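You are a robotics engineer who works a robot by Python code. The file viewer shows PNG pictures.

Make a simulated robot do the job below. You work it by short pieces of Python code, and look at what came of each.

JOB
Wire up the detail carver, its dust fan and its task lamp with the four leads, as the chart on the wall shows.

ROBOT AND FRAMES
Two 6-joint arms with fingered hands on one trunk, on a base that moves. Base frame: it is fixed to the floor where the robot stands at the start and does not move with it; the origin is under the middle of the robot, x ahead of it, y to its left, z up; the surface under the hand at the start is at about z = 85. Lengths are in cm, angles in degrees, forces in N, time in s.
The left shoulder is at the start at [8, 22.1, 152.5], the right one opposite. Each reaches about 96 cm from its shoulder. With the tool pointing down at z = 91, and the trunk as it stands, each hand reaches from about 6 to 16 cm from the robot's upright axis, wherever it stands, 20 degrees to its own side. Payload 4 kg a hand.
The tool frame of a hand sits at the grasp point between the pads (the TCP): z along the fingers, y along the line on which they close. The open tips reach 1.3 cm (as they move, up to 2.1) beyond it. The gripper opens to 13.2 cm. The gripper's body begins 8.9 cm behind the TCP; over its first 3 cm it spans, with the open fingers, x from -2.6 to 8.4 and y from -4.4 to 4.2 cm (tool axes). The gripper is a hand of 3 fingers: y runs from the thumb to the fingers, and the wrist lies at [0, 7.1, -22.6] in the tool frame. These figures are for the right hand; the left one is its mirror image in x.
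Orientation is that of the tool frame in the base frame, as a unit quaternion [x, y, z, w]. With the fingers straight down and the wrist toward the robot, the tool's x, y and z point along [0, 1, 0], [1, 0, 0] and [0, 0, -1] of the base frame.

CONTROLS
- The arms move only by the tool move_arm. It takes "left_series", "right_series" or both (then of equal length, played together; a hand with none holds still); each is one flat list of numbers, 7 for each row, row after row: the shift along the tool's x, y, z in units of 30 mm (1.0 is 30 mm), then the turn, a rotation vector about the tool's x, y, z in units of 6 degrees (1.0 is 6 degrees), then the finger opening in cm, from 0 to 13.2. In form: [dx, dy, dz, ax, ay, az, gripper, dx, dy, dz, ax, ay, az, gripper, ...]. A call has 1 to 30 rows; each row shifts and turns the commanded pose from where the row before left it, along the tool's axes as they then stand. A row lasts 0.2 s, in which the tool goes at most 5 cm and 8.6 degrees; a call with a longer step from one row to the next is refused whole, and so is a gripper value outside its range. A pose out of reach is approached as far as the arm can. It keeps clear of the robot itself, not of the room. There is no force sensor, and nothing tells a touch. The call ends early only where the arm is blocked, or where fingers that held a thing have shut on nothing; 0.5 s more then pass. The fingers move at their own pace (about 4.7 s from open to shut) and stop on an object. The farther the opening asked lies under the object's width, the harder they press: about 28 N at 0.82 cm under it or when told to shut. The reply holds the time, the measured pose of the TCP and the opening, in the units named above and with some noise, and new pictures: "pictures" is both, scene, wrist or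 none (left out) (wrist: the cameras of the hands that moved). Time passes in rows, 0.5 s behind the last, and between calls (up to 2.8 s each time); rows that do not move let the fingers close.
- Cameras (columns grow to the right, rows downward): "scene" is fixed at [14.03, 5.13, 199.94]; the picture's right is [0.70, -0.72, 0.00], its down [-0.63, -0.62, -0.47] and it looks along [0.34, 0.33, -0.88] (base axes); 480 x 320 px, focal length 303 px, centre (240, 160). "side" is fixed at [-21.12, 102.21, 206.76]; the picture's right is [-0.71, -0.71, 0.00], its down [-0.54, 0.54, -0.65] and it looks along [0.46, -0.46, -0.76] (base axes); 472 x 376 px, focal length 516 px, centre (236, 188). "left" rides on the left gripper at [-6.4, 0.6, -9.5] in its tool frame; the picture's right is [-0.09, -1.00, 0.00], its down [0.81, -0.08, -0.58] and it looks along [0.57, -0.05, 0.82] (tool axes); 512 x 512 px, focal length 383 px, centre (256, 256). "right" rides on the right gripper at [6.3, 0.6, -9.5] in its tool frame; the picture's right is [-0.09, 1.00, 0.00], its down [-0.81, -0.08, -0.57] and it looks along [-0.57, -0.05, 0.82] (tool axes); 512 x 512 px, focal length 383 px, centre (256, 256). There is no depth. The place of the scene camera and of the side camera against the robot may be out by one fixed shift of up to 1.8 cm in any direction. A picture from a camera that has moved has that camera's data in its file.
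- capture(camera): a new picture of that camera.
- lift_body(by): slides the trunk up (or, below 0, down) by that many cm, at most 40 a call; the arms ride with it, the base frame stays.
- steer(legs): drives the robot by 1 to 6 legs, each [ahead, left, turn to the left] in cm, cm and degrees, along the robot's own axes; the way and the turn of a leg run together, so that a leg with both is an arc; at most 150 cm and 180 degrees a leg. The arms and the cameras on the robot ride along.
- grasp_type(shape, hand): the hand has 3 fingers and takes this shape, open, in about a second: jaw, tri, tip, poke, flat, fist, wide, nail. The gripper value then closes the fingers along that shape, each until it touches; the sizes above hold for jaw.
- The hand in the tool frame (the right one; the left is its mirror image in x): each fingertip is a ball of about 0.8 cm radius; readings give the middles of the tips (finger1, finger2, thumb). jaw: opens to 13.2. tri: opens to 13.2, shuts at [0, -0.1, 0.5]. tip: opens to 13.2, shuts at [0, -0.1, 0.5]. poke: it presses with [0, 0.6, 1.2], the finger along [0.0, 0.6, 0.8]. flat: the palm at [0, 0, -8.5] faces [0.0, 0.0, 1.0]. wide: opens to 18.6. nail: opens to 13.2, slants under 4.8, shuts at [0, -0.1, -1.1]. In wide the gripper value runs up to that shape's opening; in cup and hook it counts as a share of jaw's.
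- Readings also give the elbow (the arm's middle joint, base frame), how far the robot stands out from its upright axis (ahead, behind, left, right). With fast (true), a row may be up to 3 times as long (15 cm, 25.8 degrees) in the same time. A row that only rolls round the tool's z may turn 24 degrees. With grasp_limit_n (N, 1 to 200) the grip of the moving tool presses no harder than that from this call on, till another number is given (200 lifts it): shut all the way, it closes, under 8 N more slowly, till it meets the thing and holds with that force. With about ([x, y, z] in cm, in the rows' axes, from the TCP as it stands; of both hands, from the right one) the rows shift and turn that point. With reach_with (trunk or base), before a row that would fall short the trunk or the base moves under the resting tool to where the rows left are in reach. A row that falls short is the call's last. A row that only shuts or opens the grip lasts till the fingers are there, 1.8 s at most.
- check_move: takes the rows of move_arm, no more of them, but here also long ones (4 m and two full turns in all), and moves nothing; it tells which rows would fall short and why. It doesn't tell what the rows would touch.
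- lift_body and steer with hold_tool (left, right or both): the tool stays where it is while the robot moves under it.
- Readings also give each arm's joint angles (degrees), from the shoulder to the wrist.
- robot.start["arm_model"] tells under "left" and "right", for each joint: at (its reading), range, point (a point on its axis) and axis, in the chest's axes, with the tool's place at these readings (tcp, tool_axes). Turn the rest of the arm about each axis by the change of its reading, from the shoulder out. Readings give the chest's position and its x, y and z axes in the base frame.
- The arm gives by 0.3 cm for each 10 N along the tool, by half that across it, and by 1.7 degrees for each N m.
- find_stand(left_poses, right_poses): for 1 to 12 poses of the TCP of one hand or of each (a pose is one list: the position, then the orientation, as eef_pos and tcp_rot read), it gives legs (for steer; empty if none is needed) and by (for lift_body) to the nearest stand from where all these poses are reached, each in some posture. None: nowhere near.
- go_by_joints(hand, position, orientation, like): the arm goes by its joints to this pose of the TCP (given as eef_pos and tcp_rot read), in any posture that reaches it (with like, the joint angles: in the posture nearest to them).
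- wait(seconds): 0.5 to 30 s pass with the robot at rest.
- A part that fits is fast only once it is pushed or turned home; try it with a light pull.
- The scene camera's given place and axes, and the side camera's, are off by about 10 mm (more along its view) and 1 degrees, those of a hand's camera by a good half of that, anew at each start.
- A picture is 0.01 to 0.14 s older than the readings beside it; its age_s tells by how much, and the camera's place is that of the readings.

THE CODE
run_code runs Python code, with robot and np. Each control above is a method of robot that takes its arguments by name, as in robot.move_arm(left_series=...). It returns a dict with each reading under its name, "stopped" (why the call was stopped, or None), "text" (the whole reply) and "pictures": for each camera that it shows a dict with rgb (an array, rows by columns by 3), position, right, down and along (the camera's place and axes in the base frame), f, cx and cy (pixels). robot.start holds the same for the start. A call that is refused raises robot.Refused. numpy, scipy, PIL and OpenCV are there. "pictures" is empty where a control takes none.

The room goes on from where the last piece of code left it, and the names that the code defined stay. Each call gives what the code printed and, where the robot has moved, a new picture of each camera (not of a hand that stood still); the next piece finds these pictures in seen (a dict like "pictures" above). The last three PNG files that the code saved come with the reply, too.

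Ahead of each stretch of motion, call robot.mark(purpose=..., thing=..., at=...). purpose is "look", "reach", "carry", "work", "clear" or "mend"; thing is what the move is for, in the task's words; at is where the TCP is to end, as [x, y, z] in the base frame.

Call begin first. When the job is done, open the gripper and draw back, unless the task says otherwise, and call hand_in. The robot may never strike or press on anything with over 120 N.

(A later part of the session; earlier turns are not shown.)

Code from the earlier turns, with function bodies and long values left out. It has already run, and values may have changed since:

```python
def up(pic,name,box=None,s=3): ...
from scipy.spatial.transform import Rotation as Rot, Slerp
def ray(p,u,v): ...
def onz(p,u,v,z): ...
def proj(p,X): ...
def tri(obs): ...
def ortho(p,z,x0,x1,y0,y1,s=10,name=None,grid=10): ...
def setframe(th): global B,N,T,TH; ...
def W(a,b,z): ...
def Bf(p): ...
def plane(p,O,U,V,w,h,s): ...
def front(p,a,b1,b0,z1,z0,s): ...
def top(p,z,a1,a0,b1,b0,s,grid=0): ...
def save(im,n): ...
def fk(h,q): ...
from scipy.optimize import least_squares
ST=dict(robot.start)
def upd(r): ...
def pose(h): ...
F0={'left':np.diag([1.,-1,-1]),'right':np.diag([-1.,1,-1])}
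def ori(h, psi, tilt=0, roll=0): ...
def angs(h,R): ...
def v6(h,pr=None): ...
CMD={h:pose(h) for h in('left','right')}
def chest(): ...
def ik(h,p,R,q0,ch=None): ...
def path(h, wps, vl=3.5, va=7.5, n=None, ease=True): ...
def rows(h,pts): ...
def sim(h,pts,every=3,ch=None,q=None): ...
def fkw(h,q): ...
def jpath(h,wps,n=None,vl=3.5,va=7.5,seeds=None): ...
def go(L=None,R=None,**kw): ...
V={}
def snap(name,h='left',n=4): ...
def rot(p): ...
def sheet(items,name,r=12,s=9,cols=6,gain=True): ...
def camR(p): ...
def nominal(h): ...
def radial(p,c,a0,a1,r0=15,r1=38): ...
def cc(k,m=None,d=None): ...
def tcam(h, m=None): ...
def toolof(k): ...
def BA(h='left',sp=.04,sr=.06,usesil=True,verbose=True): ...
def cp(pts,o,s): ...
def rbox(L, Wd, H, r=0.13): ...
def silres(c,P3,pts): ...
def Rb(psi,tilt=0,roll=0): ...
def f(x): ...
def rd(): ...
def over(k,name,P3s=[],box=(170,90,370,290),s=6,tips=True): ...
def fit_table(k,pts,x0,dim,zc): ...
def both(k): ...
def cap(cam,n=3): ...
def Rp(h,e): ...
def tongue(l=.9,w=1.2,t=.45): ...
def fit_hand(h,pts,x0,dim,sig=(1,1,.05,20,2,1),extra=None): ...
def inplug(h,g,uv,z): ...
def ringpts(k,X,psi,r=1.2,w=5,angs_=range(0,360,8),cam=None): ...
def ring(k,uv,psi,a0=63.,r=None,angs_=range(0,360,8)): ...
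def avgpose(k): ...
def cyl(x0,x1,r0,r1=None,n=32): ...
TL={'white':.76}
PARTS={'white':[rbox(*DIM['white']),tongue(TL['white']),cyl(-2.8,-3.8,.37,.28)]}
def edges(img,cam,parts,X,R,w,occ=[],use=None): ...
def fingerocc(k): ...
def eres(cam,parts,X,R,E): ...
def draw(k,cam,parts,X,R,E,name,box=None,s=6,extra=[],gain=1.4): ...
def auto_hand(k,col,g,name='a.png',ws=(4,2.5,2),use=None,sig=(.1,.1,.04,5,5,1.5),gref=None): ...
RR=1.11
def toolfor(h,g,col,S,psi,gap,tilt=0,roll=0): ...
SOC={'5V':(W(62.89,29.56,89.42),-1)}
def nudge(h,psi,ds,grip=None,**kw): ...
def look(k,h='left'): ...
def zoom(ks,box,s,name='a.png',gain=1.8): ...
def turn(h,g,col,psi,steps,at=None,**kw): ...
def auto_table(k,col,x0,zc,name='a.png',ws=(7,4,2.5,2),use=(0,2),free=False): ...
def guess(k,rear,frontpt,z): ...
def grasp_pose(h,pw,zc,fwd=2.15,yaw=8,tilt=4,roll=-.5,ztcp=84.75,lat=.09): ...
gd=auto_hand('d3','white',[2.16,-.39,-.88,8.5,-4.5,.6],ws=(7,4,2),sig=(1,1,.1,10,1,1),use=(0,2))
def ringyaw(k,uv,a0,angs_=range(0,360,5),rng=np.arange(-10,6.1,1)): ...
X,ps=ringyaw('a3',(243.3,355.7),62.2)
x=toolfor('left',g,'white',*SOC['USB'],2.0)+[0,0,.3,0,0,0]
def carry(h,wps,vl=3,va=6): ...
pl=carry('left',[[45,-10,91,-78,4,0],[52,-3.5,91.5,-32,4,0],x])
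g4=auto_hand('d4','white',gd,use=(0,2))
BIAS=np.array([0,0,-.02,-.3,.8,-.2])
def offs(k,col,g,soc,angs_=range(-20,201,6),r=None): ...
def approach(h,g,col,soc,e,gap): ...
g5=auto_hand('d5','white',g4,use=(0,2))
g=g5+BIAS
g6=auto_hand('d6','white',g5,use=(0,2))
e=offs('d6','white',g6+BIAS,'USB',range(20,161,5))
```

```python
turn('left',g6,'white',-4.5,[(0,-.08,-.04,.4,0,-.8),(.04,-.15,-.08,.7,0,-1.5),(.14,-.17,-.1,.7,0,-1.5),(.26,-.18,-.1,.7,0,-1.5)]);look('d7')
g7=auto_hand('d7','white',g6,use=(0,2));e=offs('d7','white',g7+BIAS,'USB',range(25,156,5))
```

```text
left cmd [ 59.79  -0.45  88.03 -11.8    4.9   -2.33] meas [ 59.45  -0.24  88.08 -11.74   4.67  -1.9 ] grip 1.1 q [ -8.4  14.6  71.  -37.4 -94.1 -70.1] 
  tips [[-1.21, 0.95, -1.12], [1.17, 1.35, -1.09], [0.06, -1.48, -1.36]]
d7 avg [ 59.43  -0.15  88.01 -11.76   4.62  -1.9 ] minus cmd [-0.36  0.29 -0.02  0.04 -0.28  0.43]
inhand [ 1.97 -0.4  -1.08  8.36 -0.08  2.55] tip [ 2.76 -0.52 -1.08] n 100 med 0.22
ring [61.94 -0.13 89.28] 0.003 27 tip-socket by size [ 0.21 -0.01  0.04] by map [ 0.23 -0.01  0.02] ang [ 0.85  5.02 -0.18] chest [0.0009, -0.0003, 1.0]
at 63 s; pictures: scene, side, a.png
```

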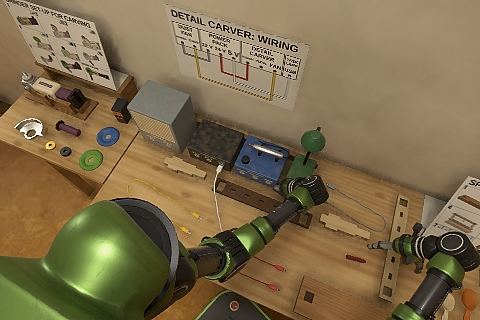

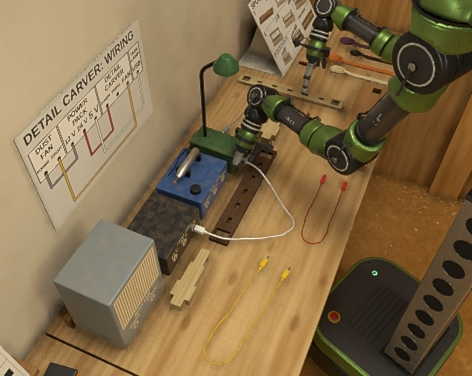

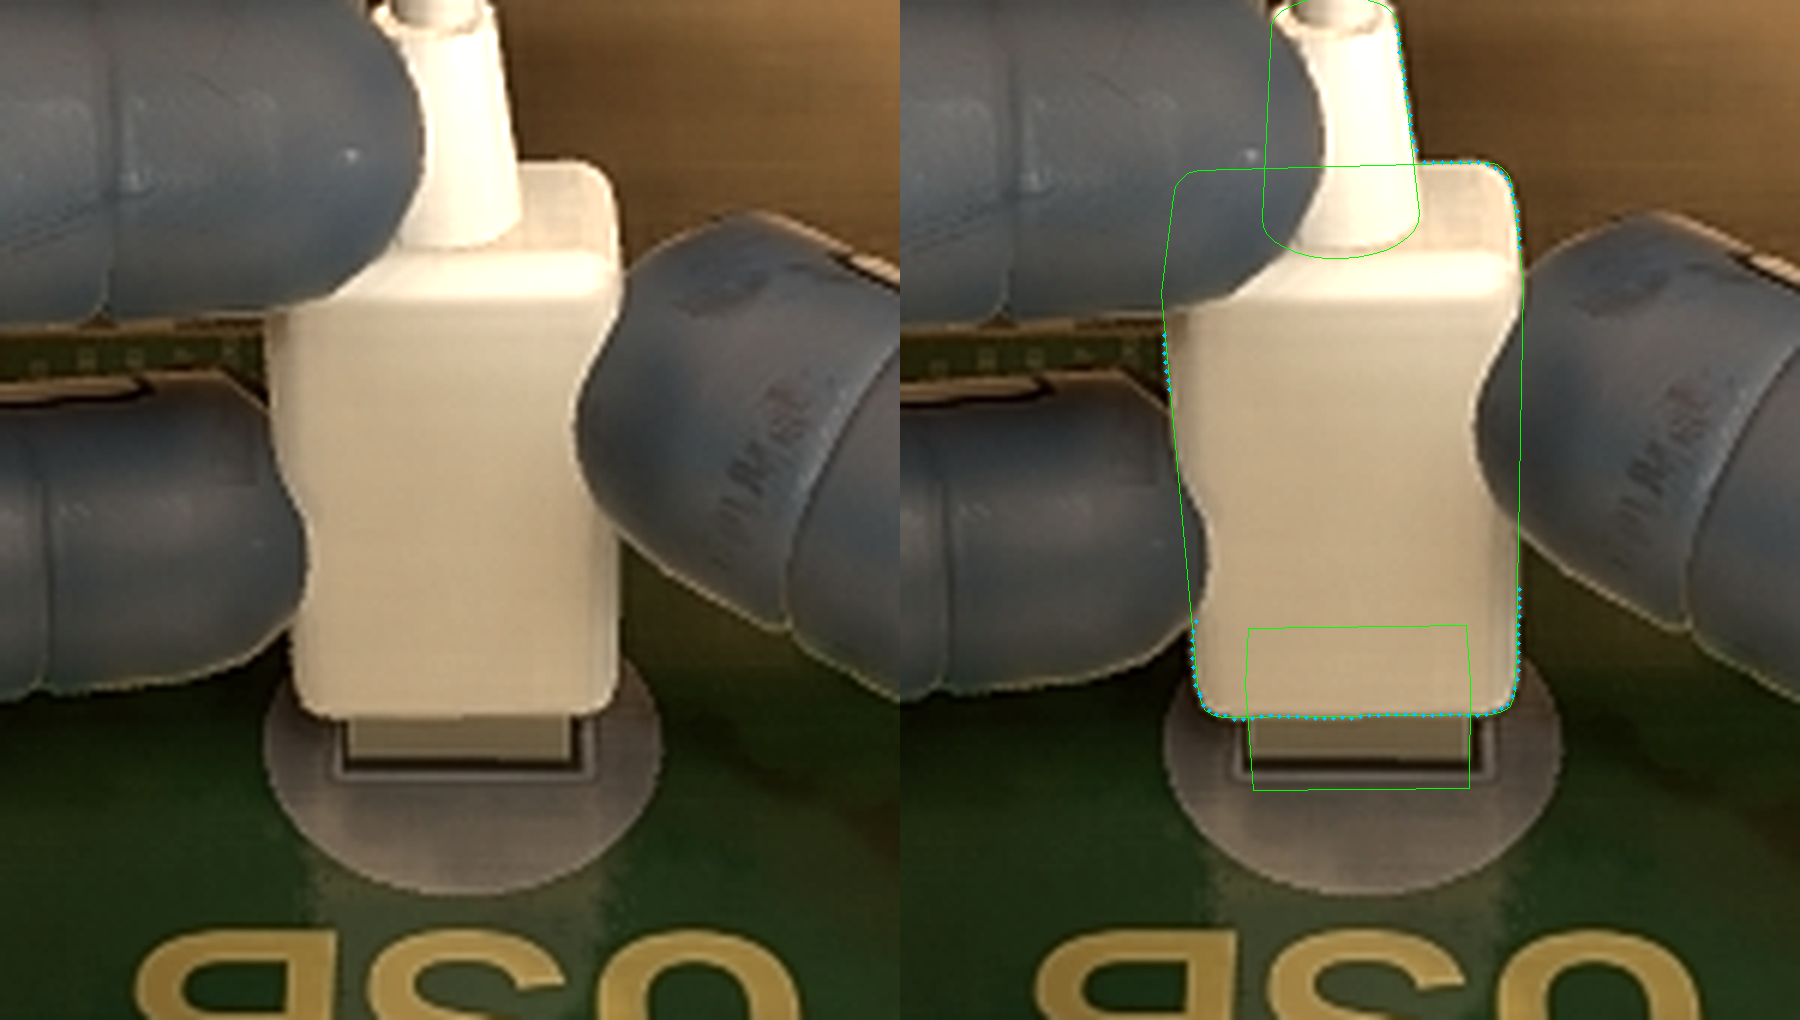

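```python
turn('left',g7,'white',-4.5,[(0,.01,.1),(.05,.02,.19),(.12,.02,.21),(.18,.02,.21)],grasp_limit_n=13);look('d8')
g8=auto_hand('d8','white',g7,use=(0,2));e=offs('d8','white',g8+BIAS,'USB',range(25,156,5))
```

```text
left cmd [ 59.97  -0.44  88.24 -11.8    4.9   -2.33] meas [ 59.48  -0.23  88.14 -11.74   4.54  -2.01] grip 1.1 q [ -8.2  14.7  71.1 -37.3 -94.2 -70.4] 
  tips [[-1.21, 1.02, -1.24], [1.17, 1.35, -1.09], [0.06, -1.48, -1.36]]
d8 avg [ 59.45  -0.19  88.13 -11.81   4.54  -1.99] minus cmd [-0.52  0.25 -0.11 -0.02 -0.36  0.34]
inhand [ 1.92 -0.39 -1.02  8.63 -2.62  3.03] tip [ 2.71 -0.51 -0.98] n 96 med 0.2
ring [61.87 -0.17 89.29] 0.002 27 tip-socket by size [ 0.26 -0.01  0.05] by map [ 0.25 -0.01  0.06] ang [0.95 2.39 0.21] chest [0.0008, -0.0005, 1.0]
at 64 s; pictures: scene, side, a.png
```

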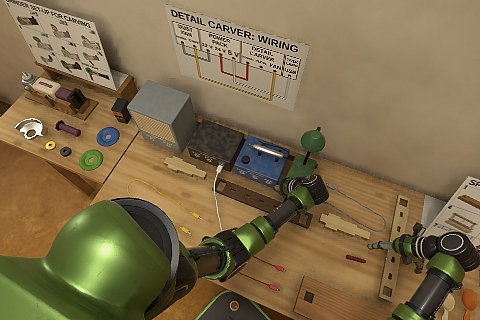

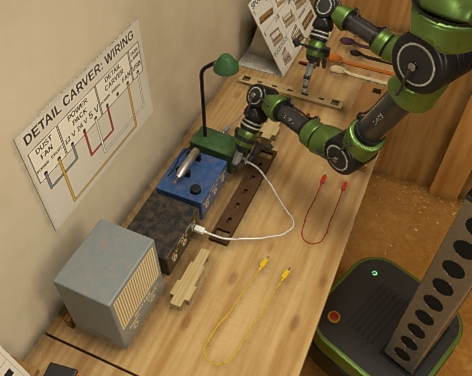

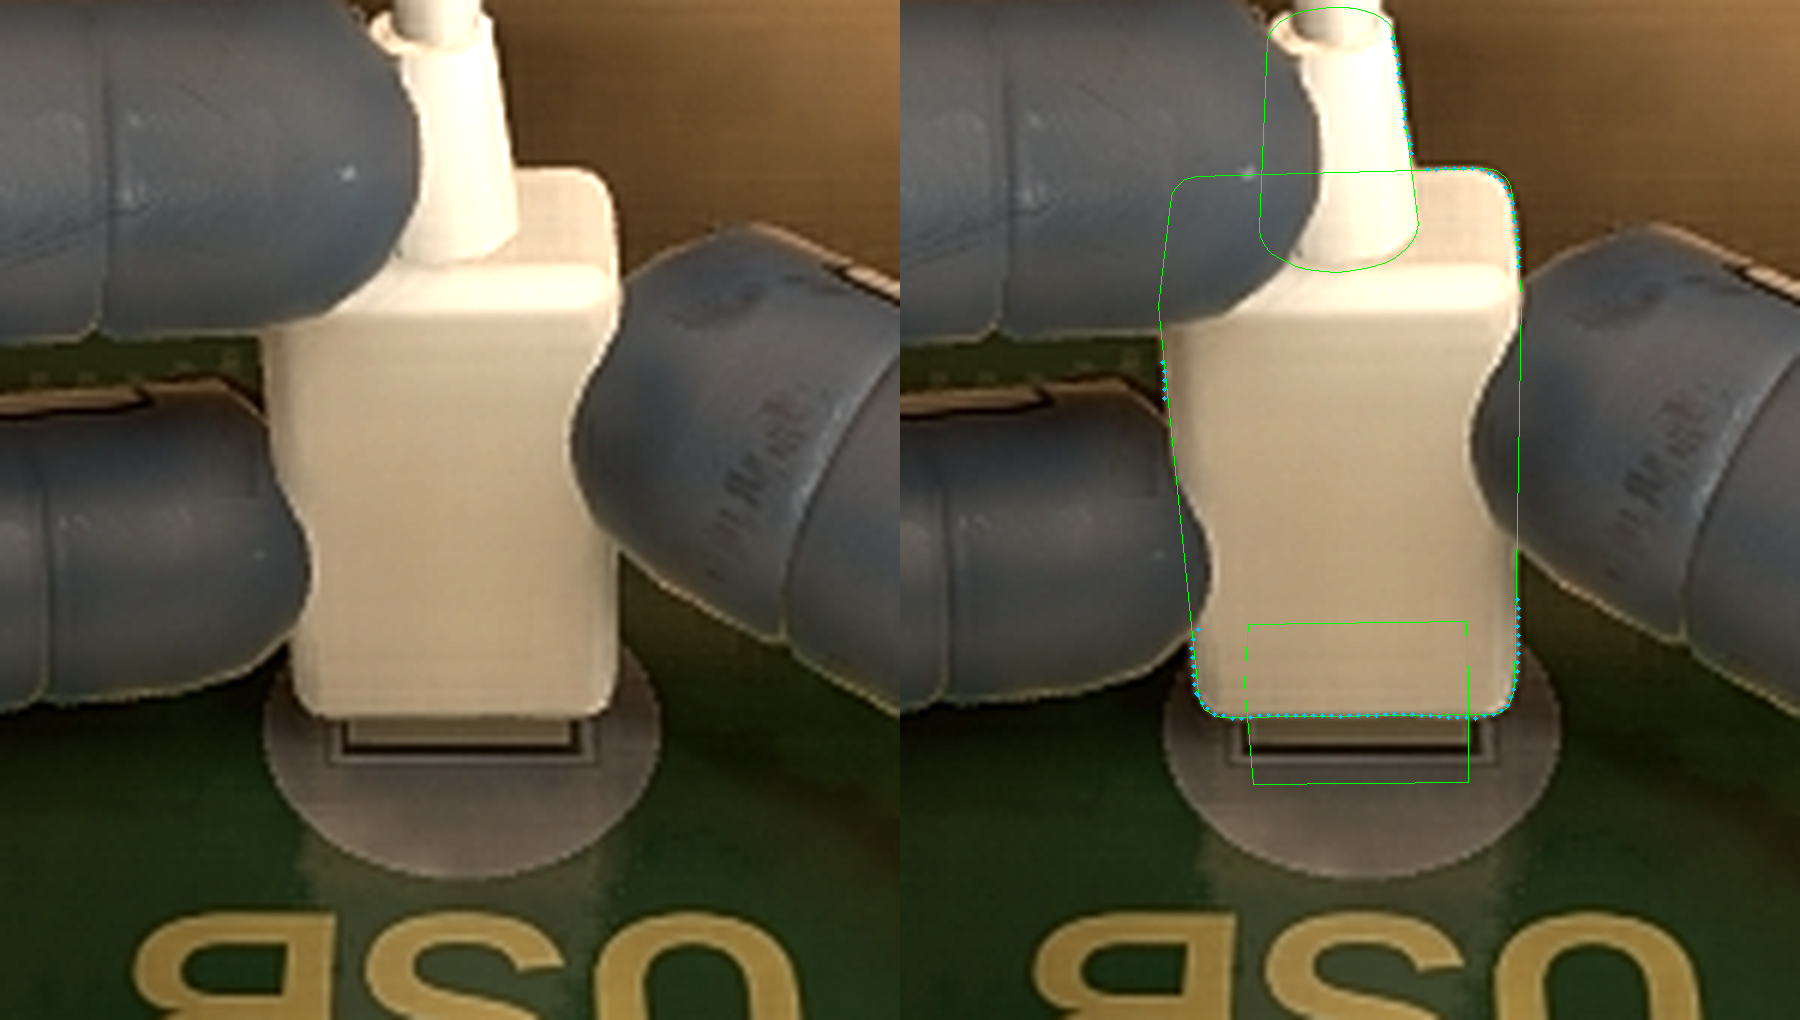

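```python
turn('left',g8,'white',-4.5,[(0,0,.05),(.15,-.02,.1),(.3,-.05,.13),(.45,-.08,.15)],grasp_limit_n=20);look('d9')
g9=auto_hand('d9','white',g8,use=(0,2));e=offs('d9','white',g9+BIAS,'USB',range(30,151,5))
```

```text
left cmd [ 60.41  -0.56  88.39 -11.8    4.9   -2.33] meas [ 59.8   -0.11  88.28 -11.74   4.67  -1.9 ] grip 1.13 q [ -8.1  15.3  70.5 -37.4 -94.1 -70.4] 
  tips [[-1.21, 1.02, -1.24], [1.17, 1.35, -1.09], [0.01, -1.5, -1.42]]
d9 avg [ 59.88  -0.14  88.3  -11.7    4.66  -1.89] minus cmd [-0.53  0.42 -0.09  0.1  -0.24  0.44]
inhand [ 1.91 -0.37 -0.95  8.14 -5.53  4.12] tip [ 2.7  -0.49 -0.88] n 92 med 0.11
ring [61.9  -0.1  89.29] 0.003 25 tip-socket by size [ 0.65 -0.01  0.11] by map [ 0.65 -0.01  0.11] ang [ 0.45 -0.37  1.42] chest [0.0008, -0.0002, 1.0]
at 66 s; pictures: scene, left, side, a.png
```

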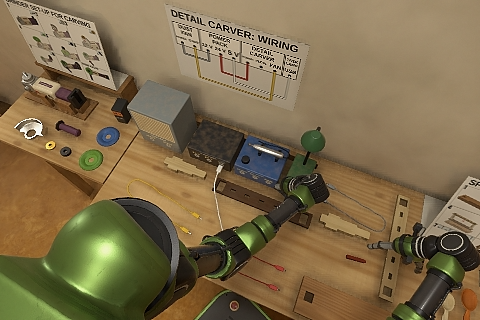

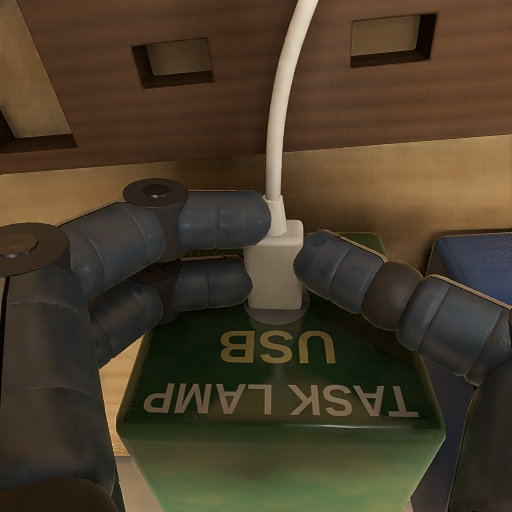

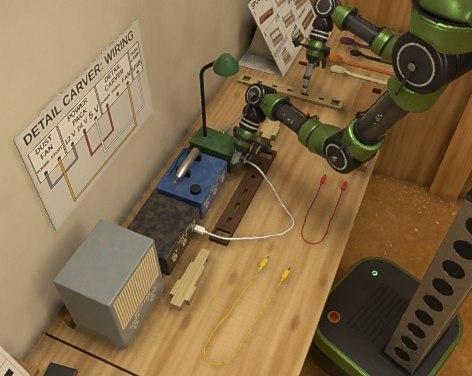

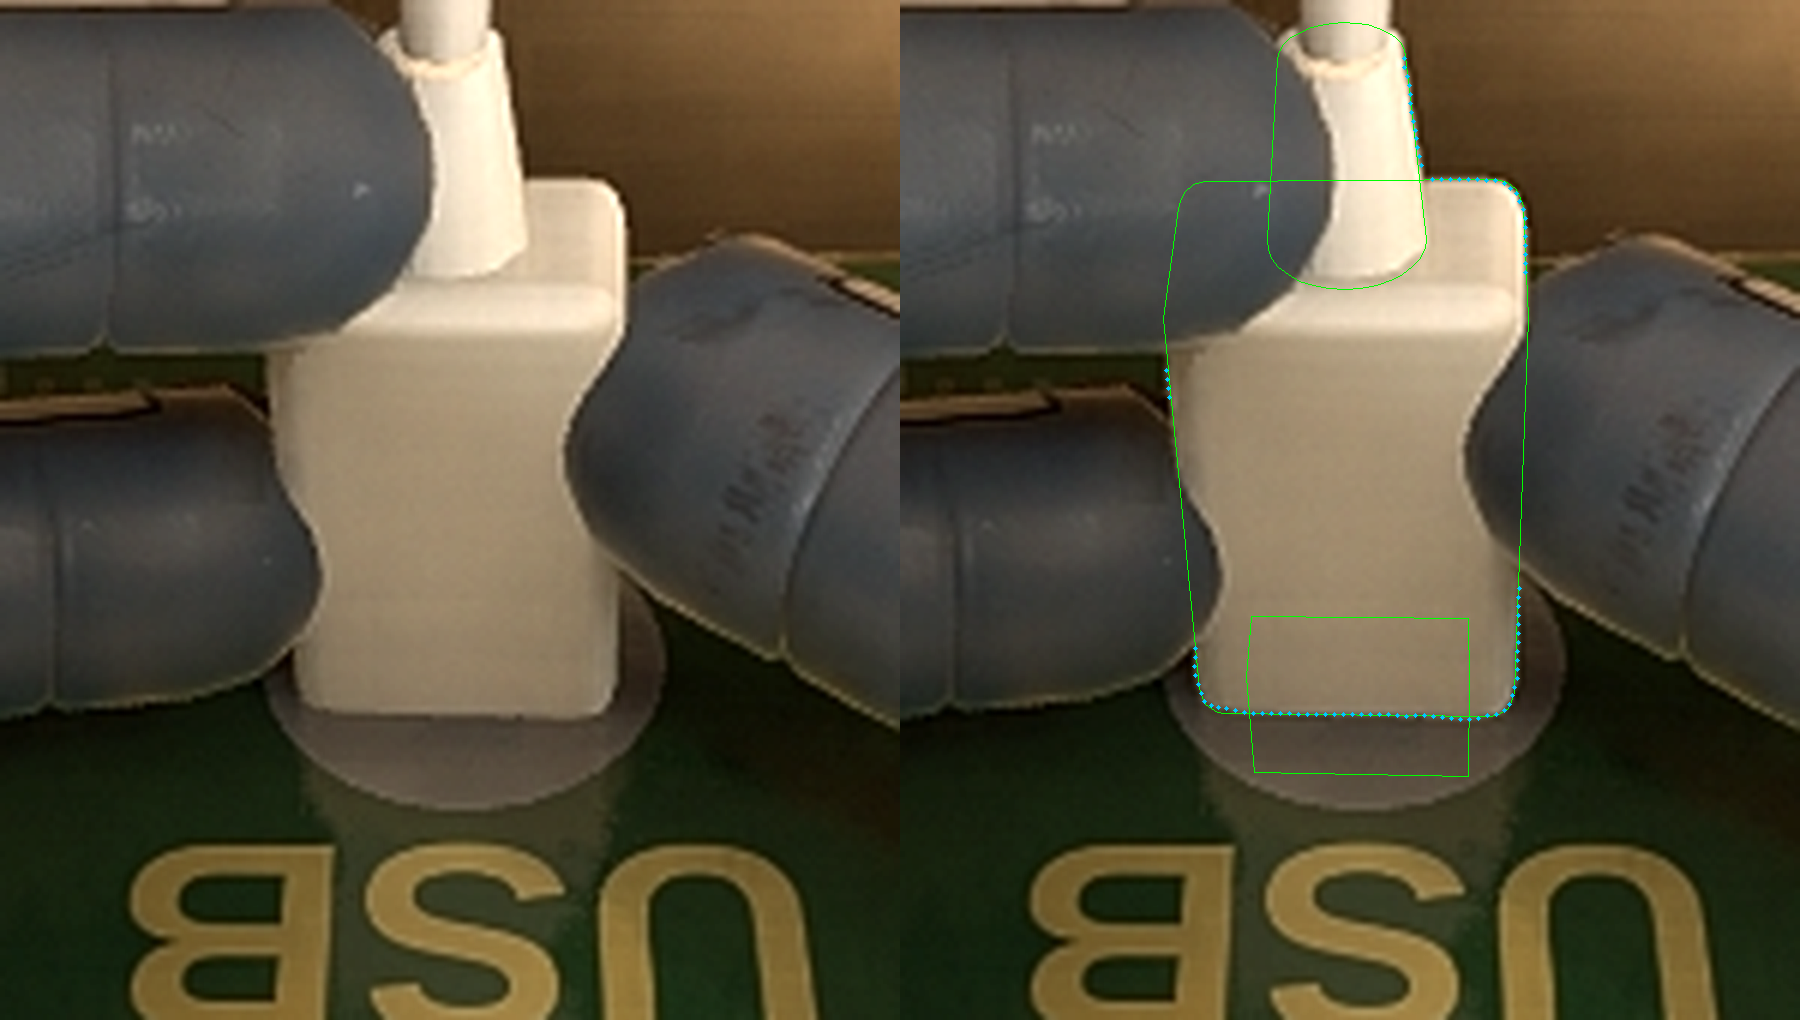

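```python
turn('left',g9,'white',-4.5,[(.14,-.02,.02),(.28,-.05,.03),(.4,-.07,.04)]);look('d10')
g10=auto_hand('d10','white',g9,use=(0,2));e=offs('d10','white',g10+BIAS,'USB',range(30,151,5))
```

```text
left cmd [ 60.81  -0.66  88.43 -11.8    4.9   -2.33] meas [ 60.23  -0.4   88.32 -11.74   4.54  -2.01] grip 1.13 q [ -8.   15.9  69.7 -37.4 -93.9 -70.4] 
  tips [[-1.18, 1.07, -1.32], [1.17, 1.35, -1.09], [0.01, -1.5, -1.42]]
d10 avg [ 60.27  -0.35  88.3  -11.76   4.55  -1.98] minus cmd [-0.54  0.31 -0.13  0.04 -0.35  0.35]
inhand [ 1.88 -0.37 -0.95  8.31 -5.83  4.92] tip [ 2.67 -0.49 -0.87] n 90 med 0.2
ring [62.23 -0.33 89.28] 0.003 25 tip-socket by size [0.69 0.01 0.11] by map [ 0.87  0.   -0.06] ang [ 0.55 -0.79  2.13] chest [0.0008, -0.0005, 1.0]
at 67 s; pictures: scene, left, side, a.png
```

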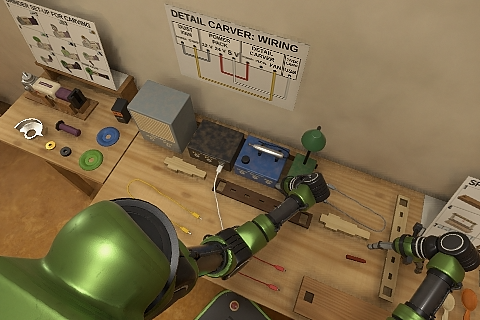

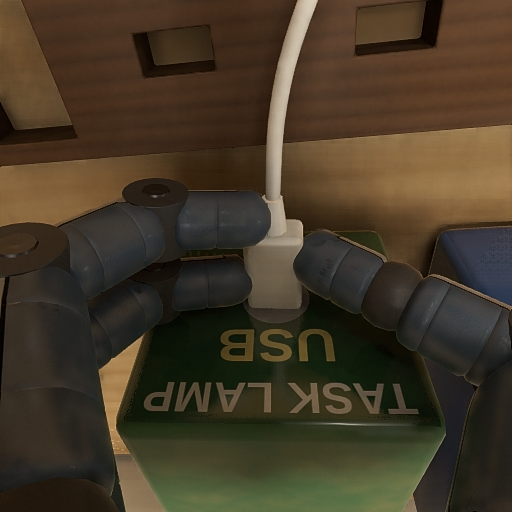

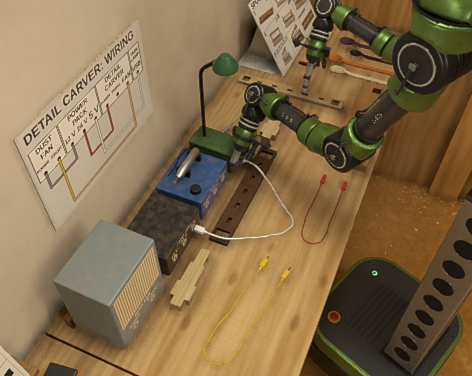

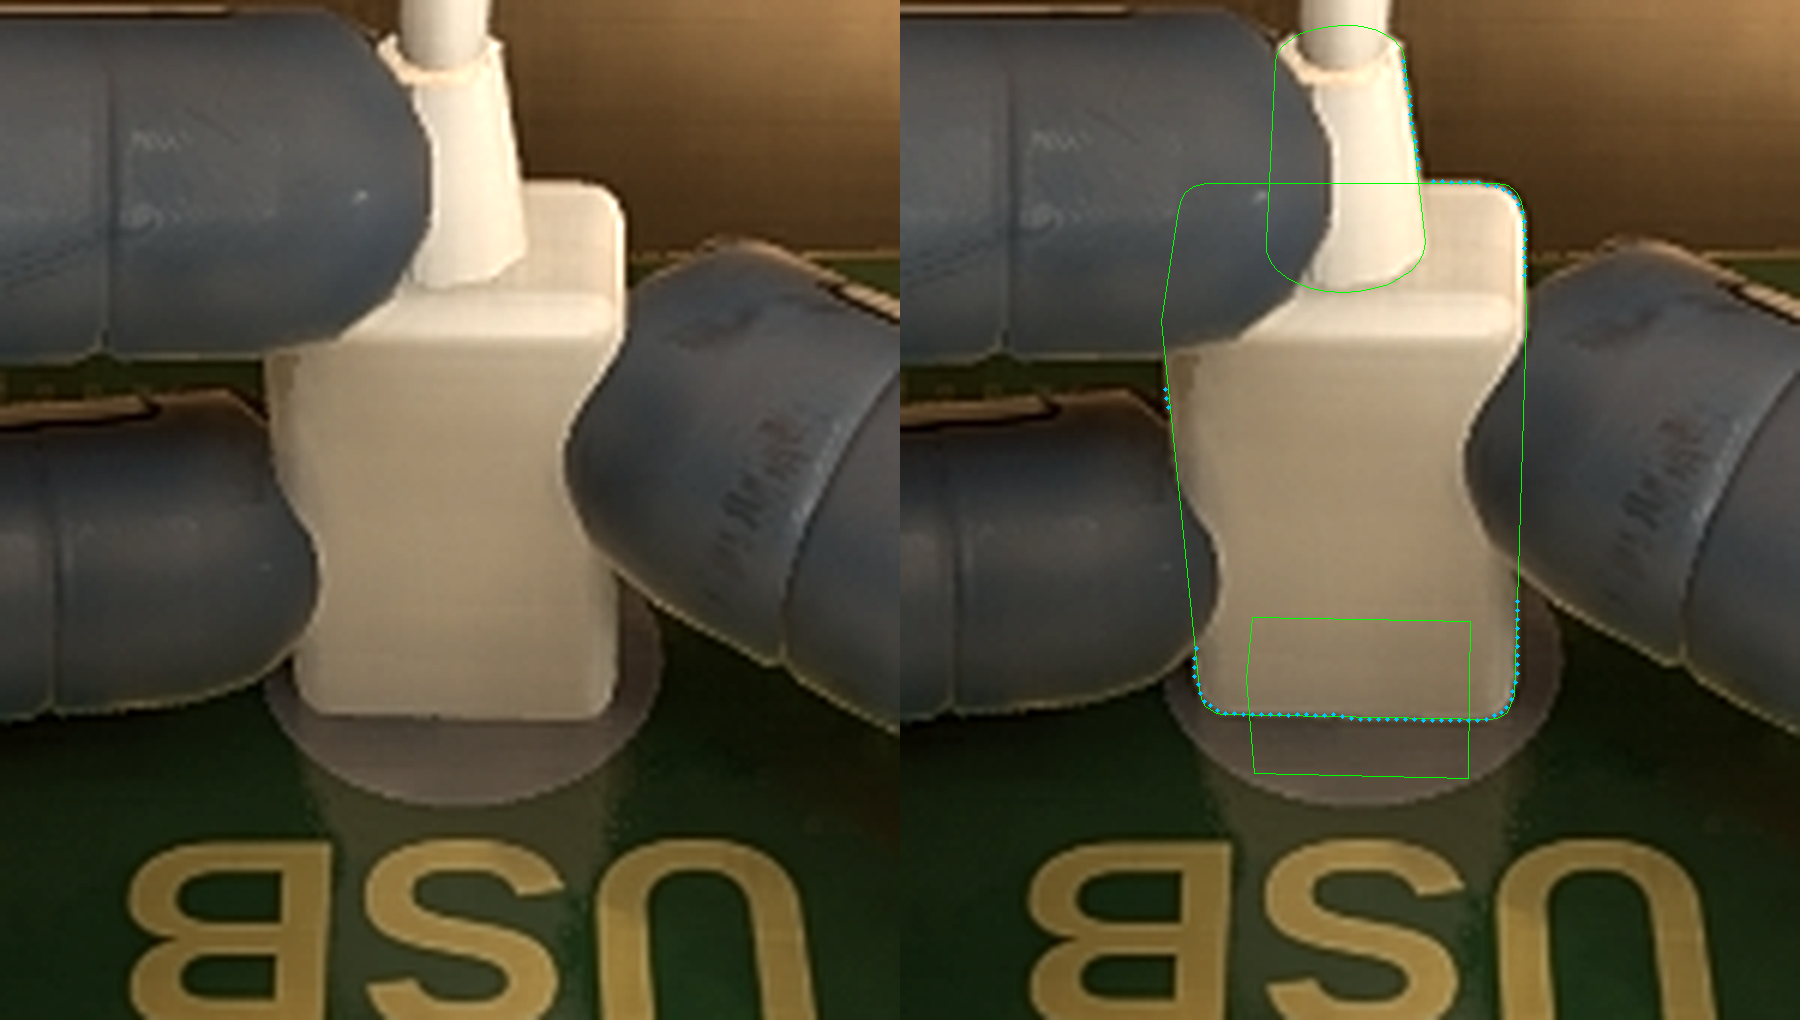

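```python
SOC['USB']=(W(62.22,-.33,89.33),-4.5)
turn('left',g10,'white',-4.5,[(-.35,.08,-.06),(-.7,.17,-.12)])
turn('left',g10,'white',-4.5,[(0,0,0),(-.13,.02,-.01),(-.26,.04,-.03),(-.36,.06,-.04)],grasp_limit_n=3);look('d11')
g11=auto_hand('d11','white',g10,use=(0,2),ws=(8,4,2),sig=(.5,.2,.05,5,5,1.5));e=offs('d11','white',g11+BIAS,'USB',range(30,151,5))
```

```text
left cmd [ 60.12  -0.43  88.31 -11.8    4.9   -2.33] meas [ 60.19  -0.37  88.3  -11.85   4.66  -2.01] grip 1.13 q [ -8.   15.2  70.9 -37.4 -93.9 -70.4] 
  tips [[-1.18, 1.07, -1.32], [1.17, 1.35, -1.09], [0.01, -1.5, -1.42]]
left cmd [ 59.77  -0.34  88.27 -11.8    4.9   -2.33] meas [ 59.99  -0.45  88.33 -11.95   5.11  -2.16] grip 1.07 q [ -8.2  14.7  71.6 -37.5 -94.1 -70.3] 
  tips [[-1.13, 1.12, -1.15], [1.19, 1.29, -0.89], [-0.01, -1.64, -1.24]]
d11 avg [ 60.06  -0.34  88.37 -11.93   5.08  -2.09] minus cmd [ 0.29  0.    0.1  -0.13  0.18  0.24]
inhand [ 1.94 -0.36 -0.91  7.84 -6.8   3.91] tip [ 2.72 -0.46 -0.82] n 91 med 0.1
ring [62.15 -0.35 89.3 ] 0.002 25 tip-socket by size [ 0.6  -0.01  0.14] by map [ 0.58 -0.01  0.16] ang [-0.15 -1.23  0.98] chest [0.0032, 0.0, 1.0]
at 68 s; pictures: scene, side, a.png
```

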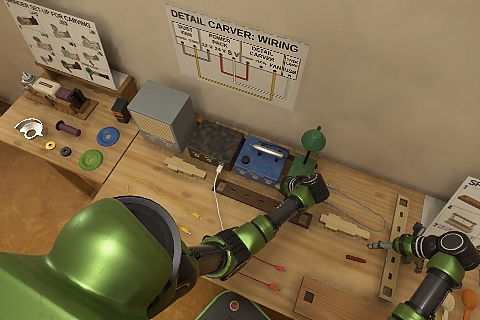

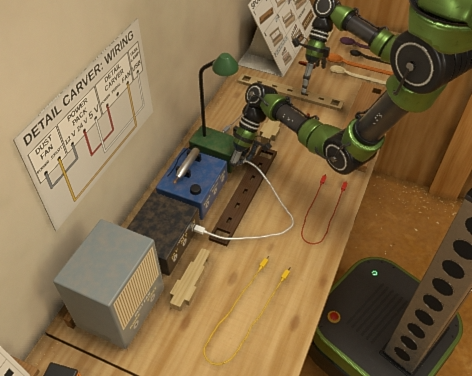

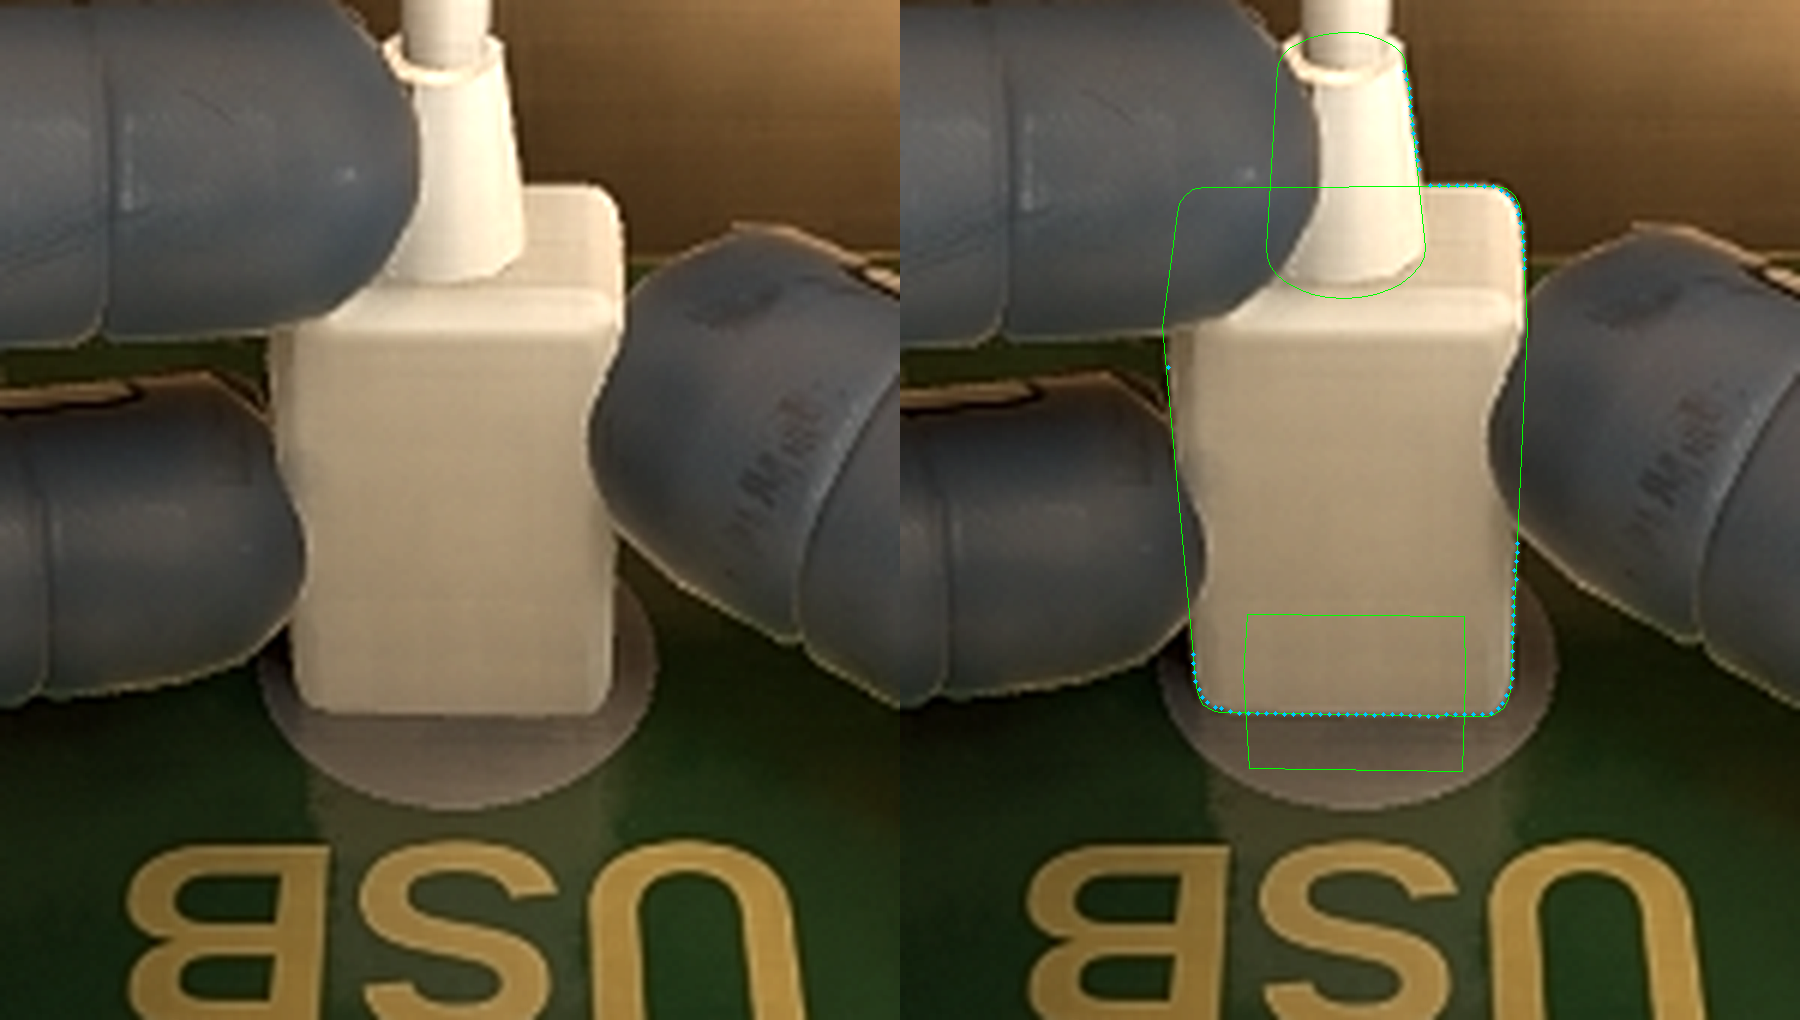

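```python
def seated(k,col,soc,gap0=0.,name='a.png',angs_=range(25,156,5),ws=(6,3,2)):
    h=V[k]['h'];S,psi=SOC[soc];X,uv,e,n=ring(k,proj(cc(k),S),psi,Bf(S)[0],RR,angs_);c=cc(k);parts=PARTS[col]
    def ps(y): return X+Rb(psi)@[-y[0],y[1],0],Rb(psi+y[2],y[3],y[4])
    y=np.array([gap0,0,0,0,0.])
    for w in ws:
        E=edges(V[k]['rgb'],c,parts,*ps(y),w,fingerocc(k),(0,2))
        def f(y):
            r=eres(c,parts,*ps(y),E)/(w/4);return np.r_[np.sign(r)*np.sqrt(np.log1p(r*r)),y[3:]/5]
        y=least_squares(f,y).x
    print('ring',Bf(X),round(e,3),'gap,lat,yaw,pitch,roll',y,len(E))
    if name:draw(k,c,parts,*ps(y),E,name)
    P_,R_=toolof(k);Xp,Rw=ps(y);e_=Rot.from_matrix(F0[h].T@R_.T@Rw).as_euler('ZYX',degrees=True)*[1,-1,1]
    return np.r_[R_.T@(Xp-P_),e_]
robot.mark(purpose='clear',thing='white plug in the lamp USB socket',at=W(58.5,0,92).round(1).tolist())
nudge('left',-4.5,[(.3,-.05,.03),(.3,-.05,.03)],grip=3.0,grasp_limit_n=6);look('d12')
print(seated('d12','white','USB'));print(seated('c12','white','5V',.4,'b.png'))
```

```text
left cmd [ 60.06  -0.42  88.3  -11.8    4.9   -2.33] meas [ 60.15  -0.29  88.38 -11.85   5.    -2.04] grip 3.01 q [ -8.1  14.9  71.4 -37.5 -94.  -70.5] 
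  tips [[-1.23, 2.29, -1.14], [1.18, 2.33, -1.05], [0.0, -2.4, -1.25]]
d12 avg [ 60.09  -0.29  88.38 -11.84   5.    -2.05] minus cmd [ 0.03  0.13  0.08 -0.04  0.1   0.28]
ring [62.26 -0.36 89.23] 0.003 gap,lat,yaw,pitch,roll [ 0.08 -0.01 -0.02 -3.2   0.9 ] 188
[ 2.13 -0.33 -0.68  7.67 -7.89  3.6 ]
ring [62.96 29.57 89.33] 0.003 gap,lat,yaw,pitch,roll [ 0.49 -0.02  0.3   0.47 -0.18] 197
[ 2.21 -0.19 -1.11  6.68 -1.01  3.09]
at 69 s; pictures: scene, left, side, a.png, b.png
```

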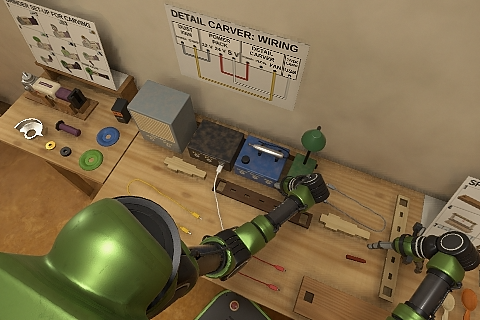

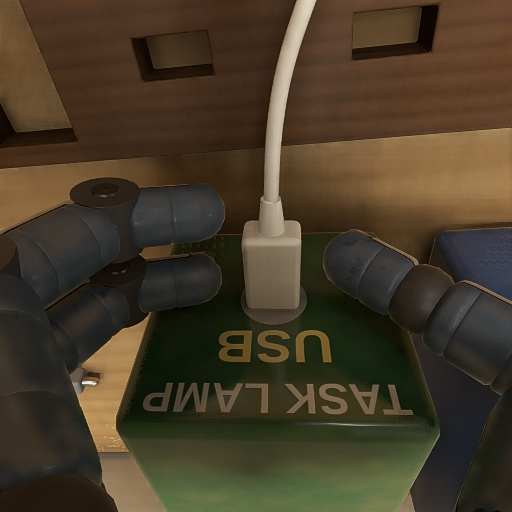

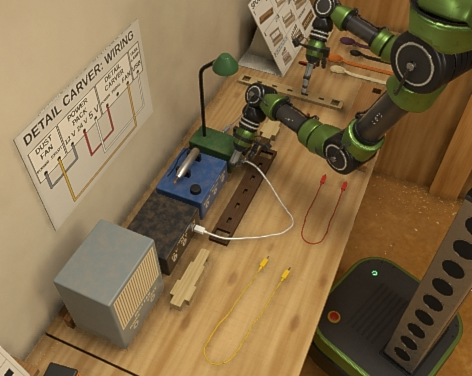

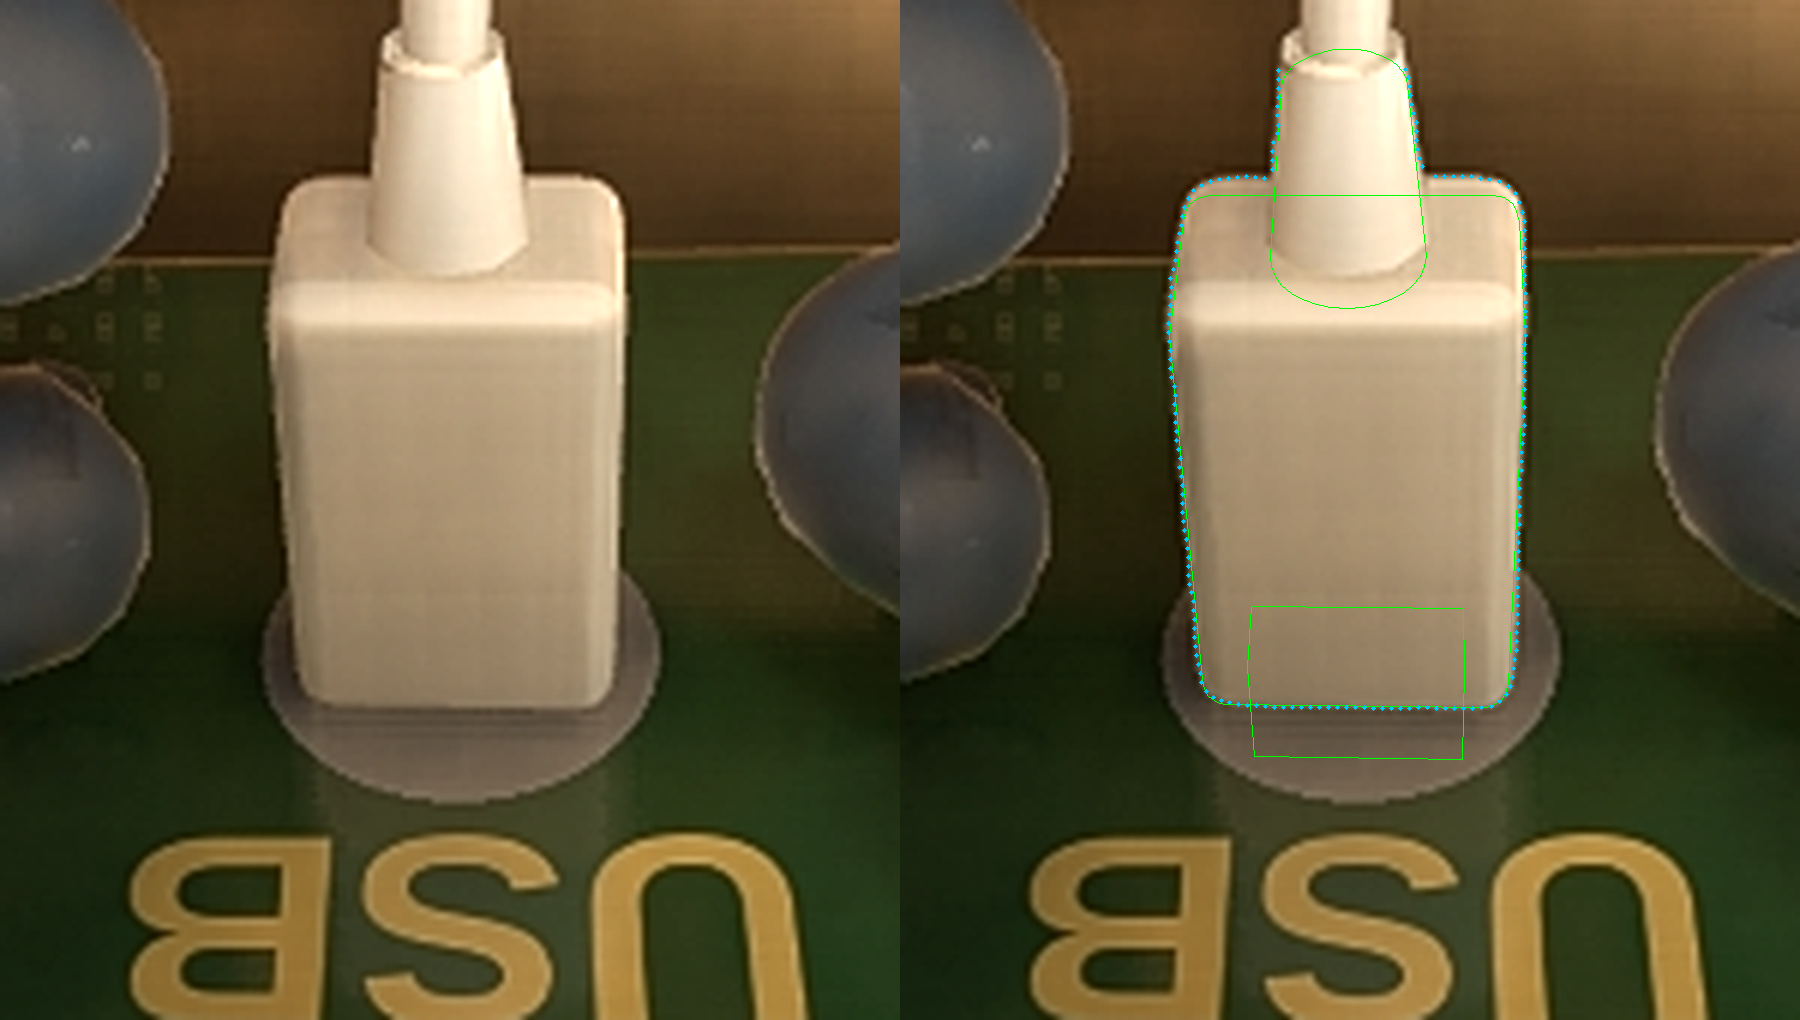

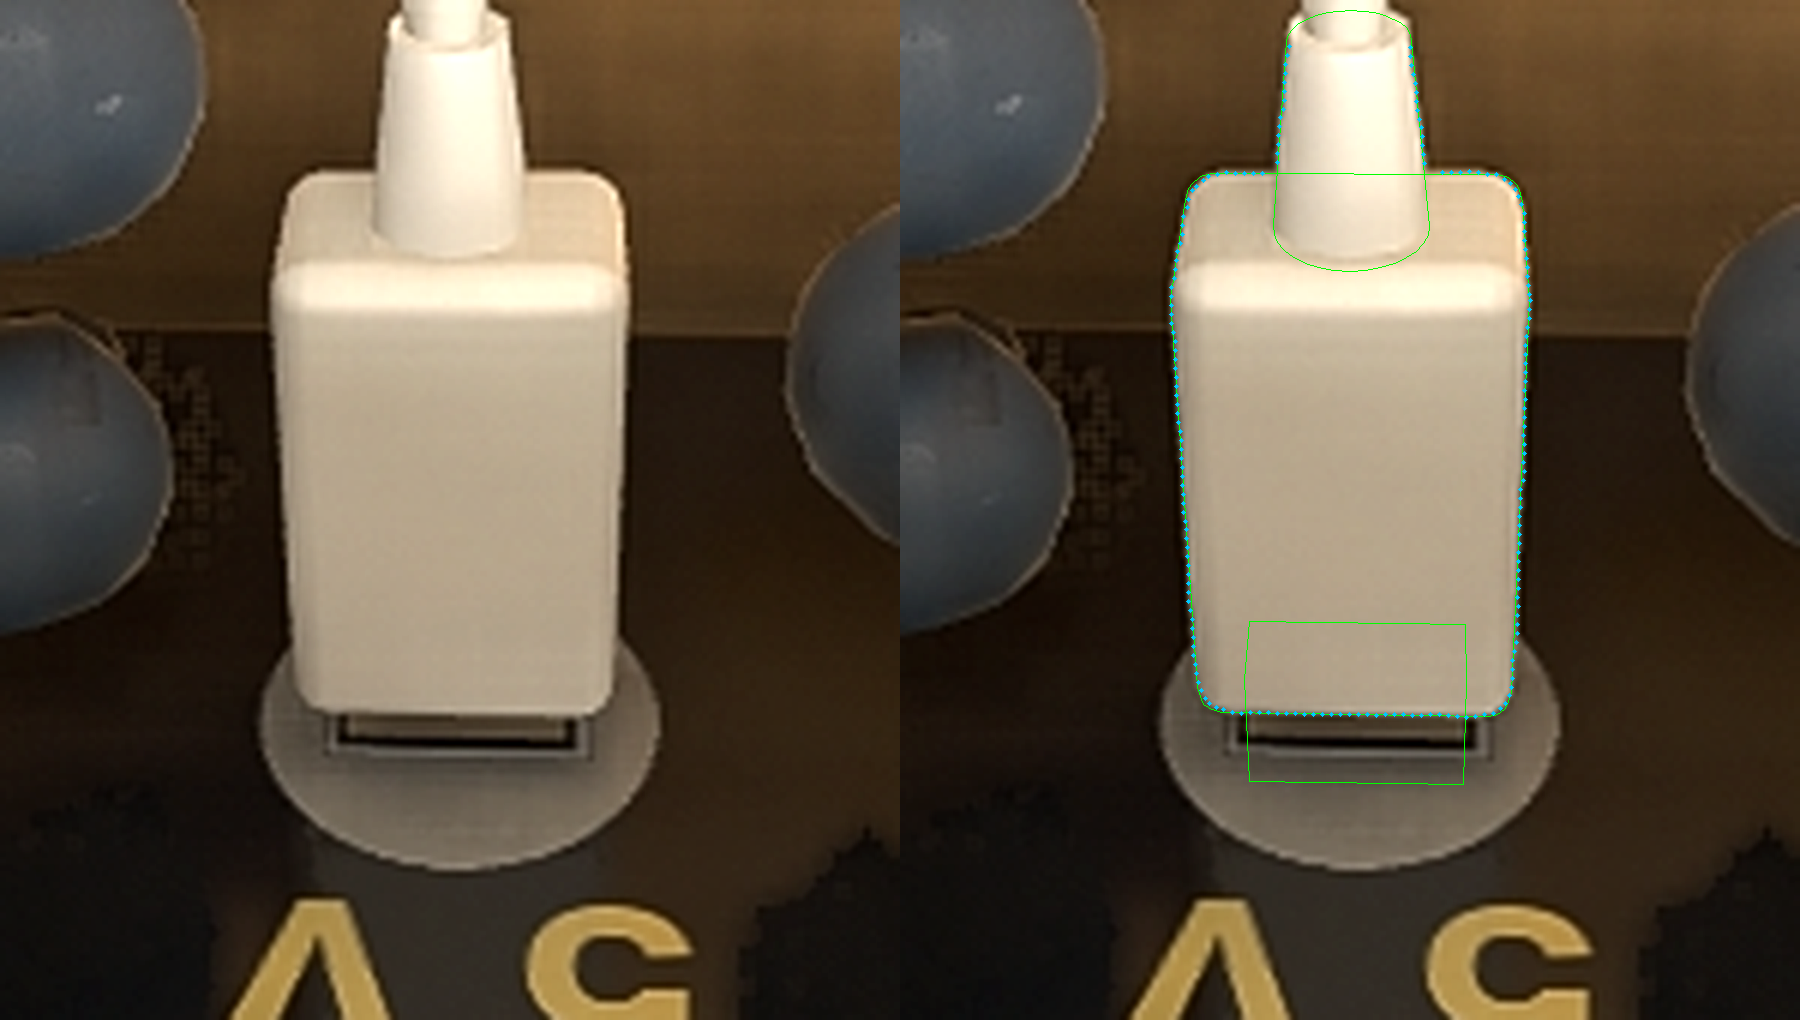

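```python
gt=np.array([2.25,-.37,-.87,7.5,-7,0])
x=toolfor('left',gt,'white',*SOC['5V'],-.33);print(x)
x[:3]-=[.12,.17,.08]
robot.mark(purpose='mend',thing='white plug in the 5 V socket: press home',at=W(*x[:3]).round(1).tolist())
x0=v6('left',CMD['left'])
pl=path('left',[np.r_[x0+[-.9,.2,3.2,0,0,1],3],[57.5,14,93.5,-10,6,0,3],np.r_[x+[-.6,0,3.2,0,0,0],3],np.r_[x+[0,0,1.3,0,0,0],3],np.r_[x,3]],vl=3);print(pl[:,:3]);sim('left',pl,6)
go(pl);look('e1');ge=seated('e1','white','5V',.47);print(ge)
```

```text
[60.26 29.53 88.28 -8.56  6.94  0.92]
[[59.71 -0.39 89.65]
 [58.97  0.02 91.79]
 [58.36  2.59 92.62]
 [58.01  5.33 93.02]
 [57.76  8.09 93.27]
 [57.59 10.87 93.43]
 [57.5  13.66 93.5 ]
 [57.56 16.45 93.46]
 [57.72 19.23 93.35]
 [57.95 22.01 93.17]
 [58.27 24.76 92.89]
 [58.73 27.47 92.42]
 [59.72 29.36 91.06]
 [60.14 29.36 89.18]
 [60.14 29.36 88.2 ]]
0 [ 59.7  -0.4  89.6 -11.8   4.9  -1.9] q [ -8.  15.  73. -38. -96. -72.] e0.00 elb [ 27.  11. 117.] wr [ 57.  -6. 112.]
6 [ 57.5  13.7  93.5 -10.    6.   -0. ] q [  7.   2.  95. -40. -94. -87.] e0.00 elb [ 21.  16. 115.] wr [ 54.   7. 116.]
12 [59.7 29.4 91.1 -8.6  6.9  0.9] q [ 29.   4.  89. -38. -77. -99.] e0.00 elb [ 22.  18. 115.] wr [ 56.  22. 113.]
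14 [60.1 29.4 88.2 -8.6  6.9  0.9] q [ 29.   5.  83. -39. -73. -96.] e0.00 elb [ 23.  18. 116.] wr [ 56.  22. 110.]
left cmd [60.14 29.36 88.2  -8.56  6.94  0.92] meas [60.31 29.35 88.37 -8.4   6.92  0.93] grip 3.04 q [ 28.7   4.8  83.8 -39.1 -73.6 -96.4] 
  tips [[-1.23, 2.29, -1.14], [1.18, 2.33, -1.05], [0.0, -2.4, -1.25]]
e1 avg [60.41 29.37 88.37 -8.43  6.94  0.89] minus cmd [ 0.27  0.01  0.18  0.12 -0.   -0.03]
ring [62.82 29.55 89.39] 0.002 gap,lat,yaw,pitch,roll [ 0.45 -0.03  1.41  1.15  0.26] 189
[ 2.02 -0.45 -0.78  8.79 -5.84  0.45]
at 73 s; pictures: scene, left, side, a.png
```

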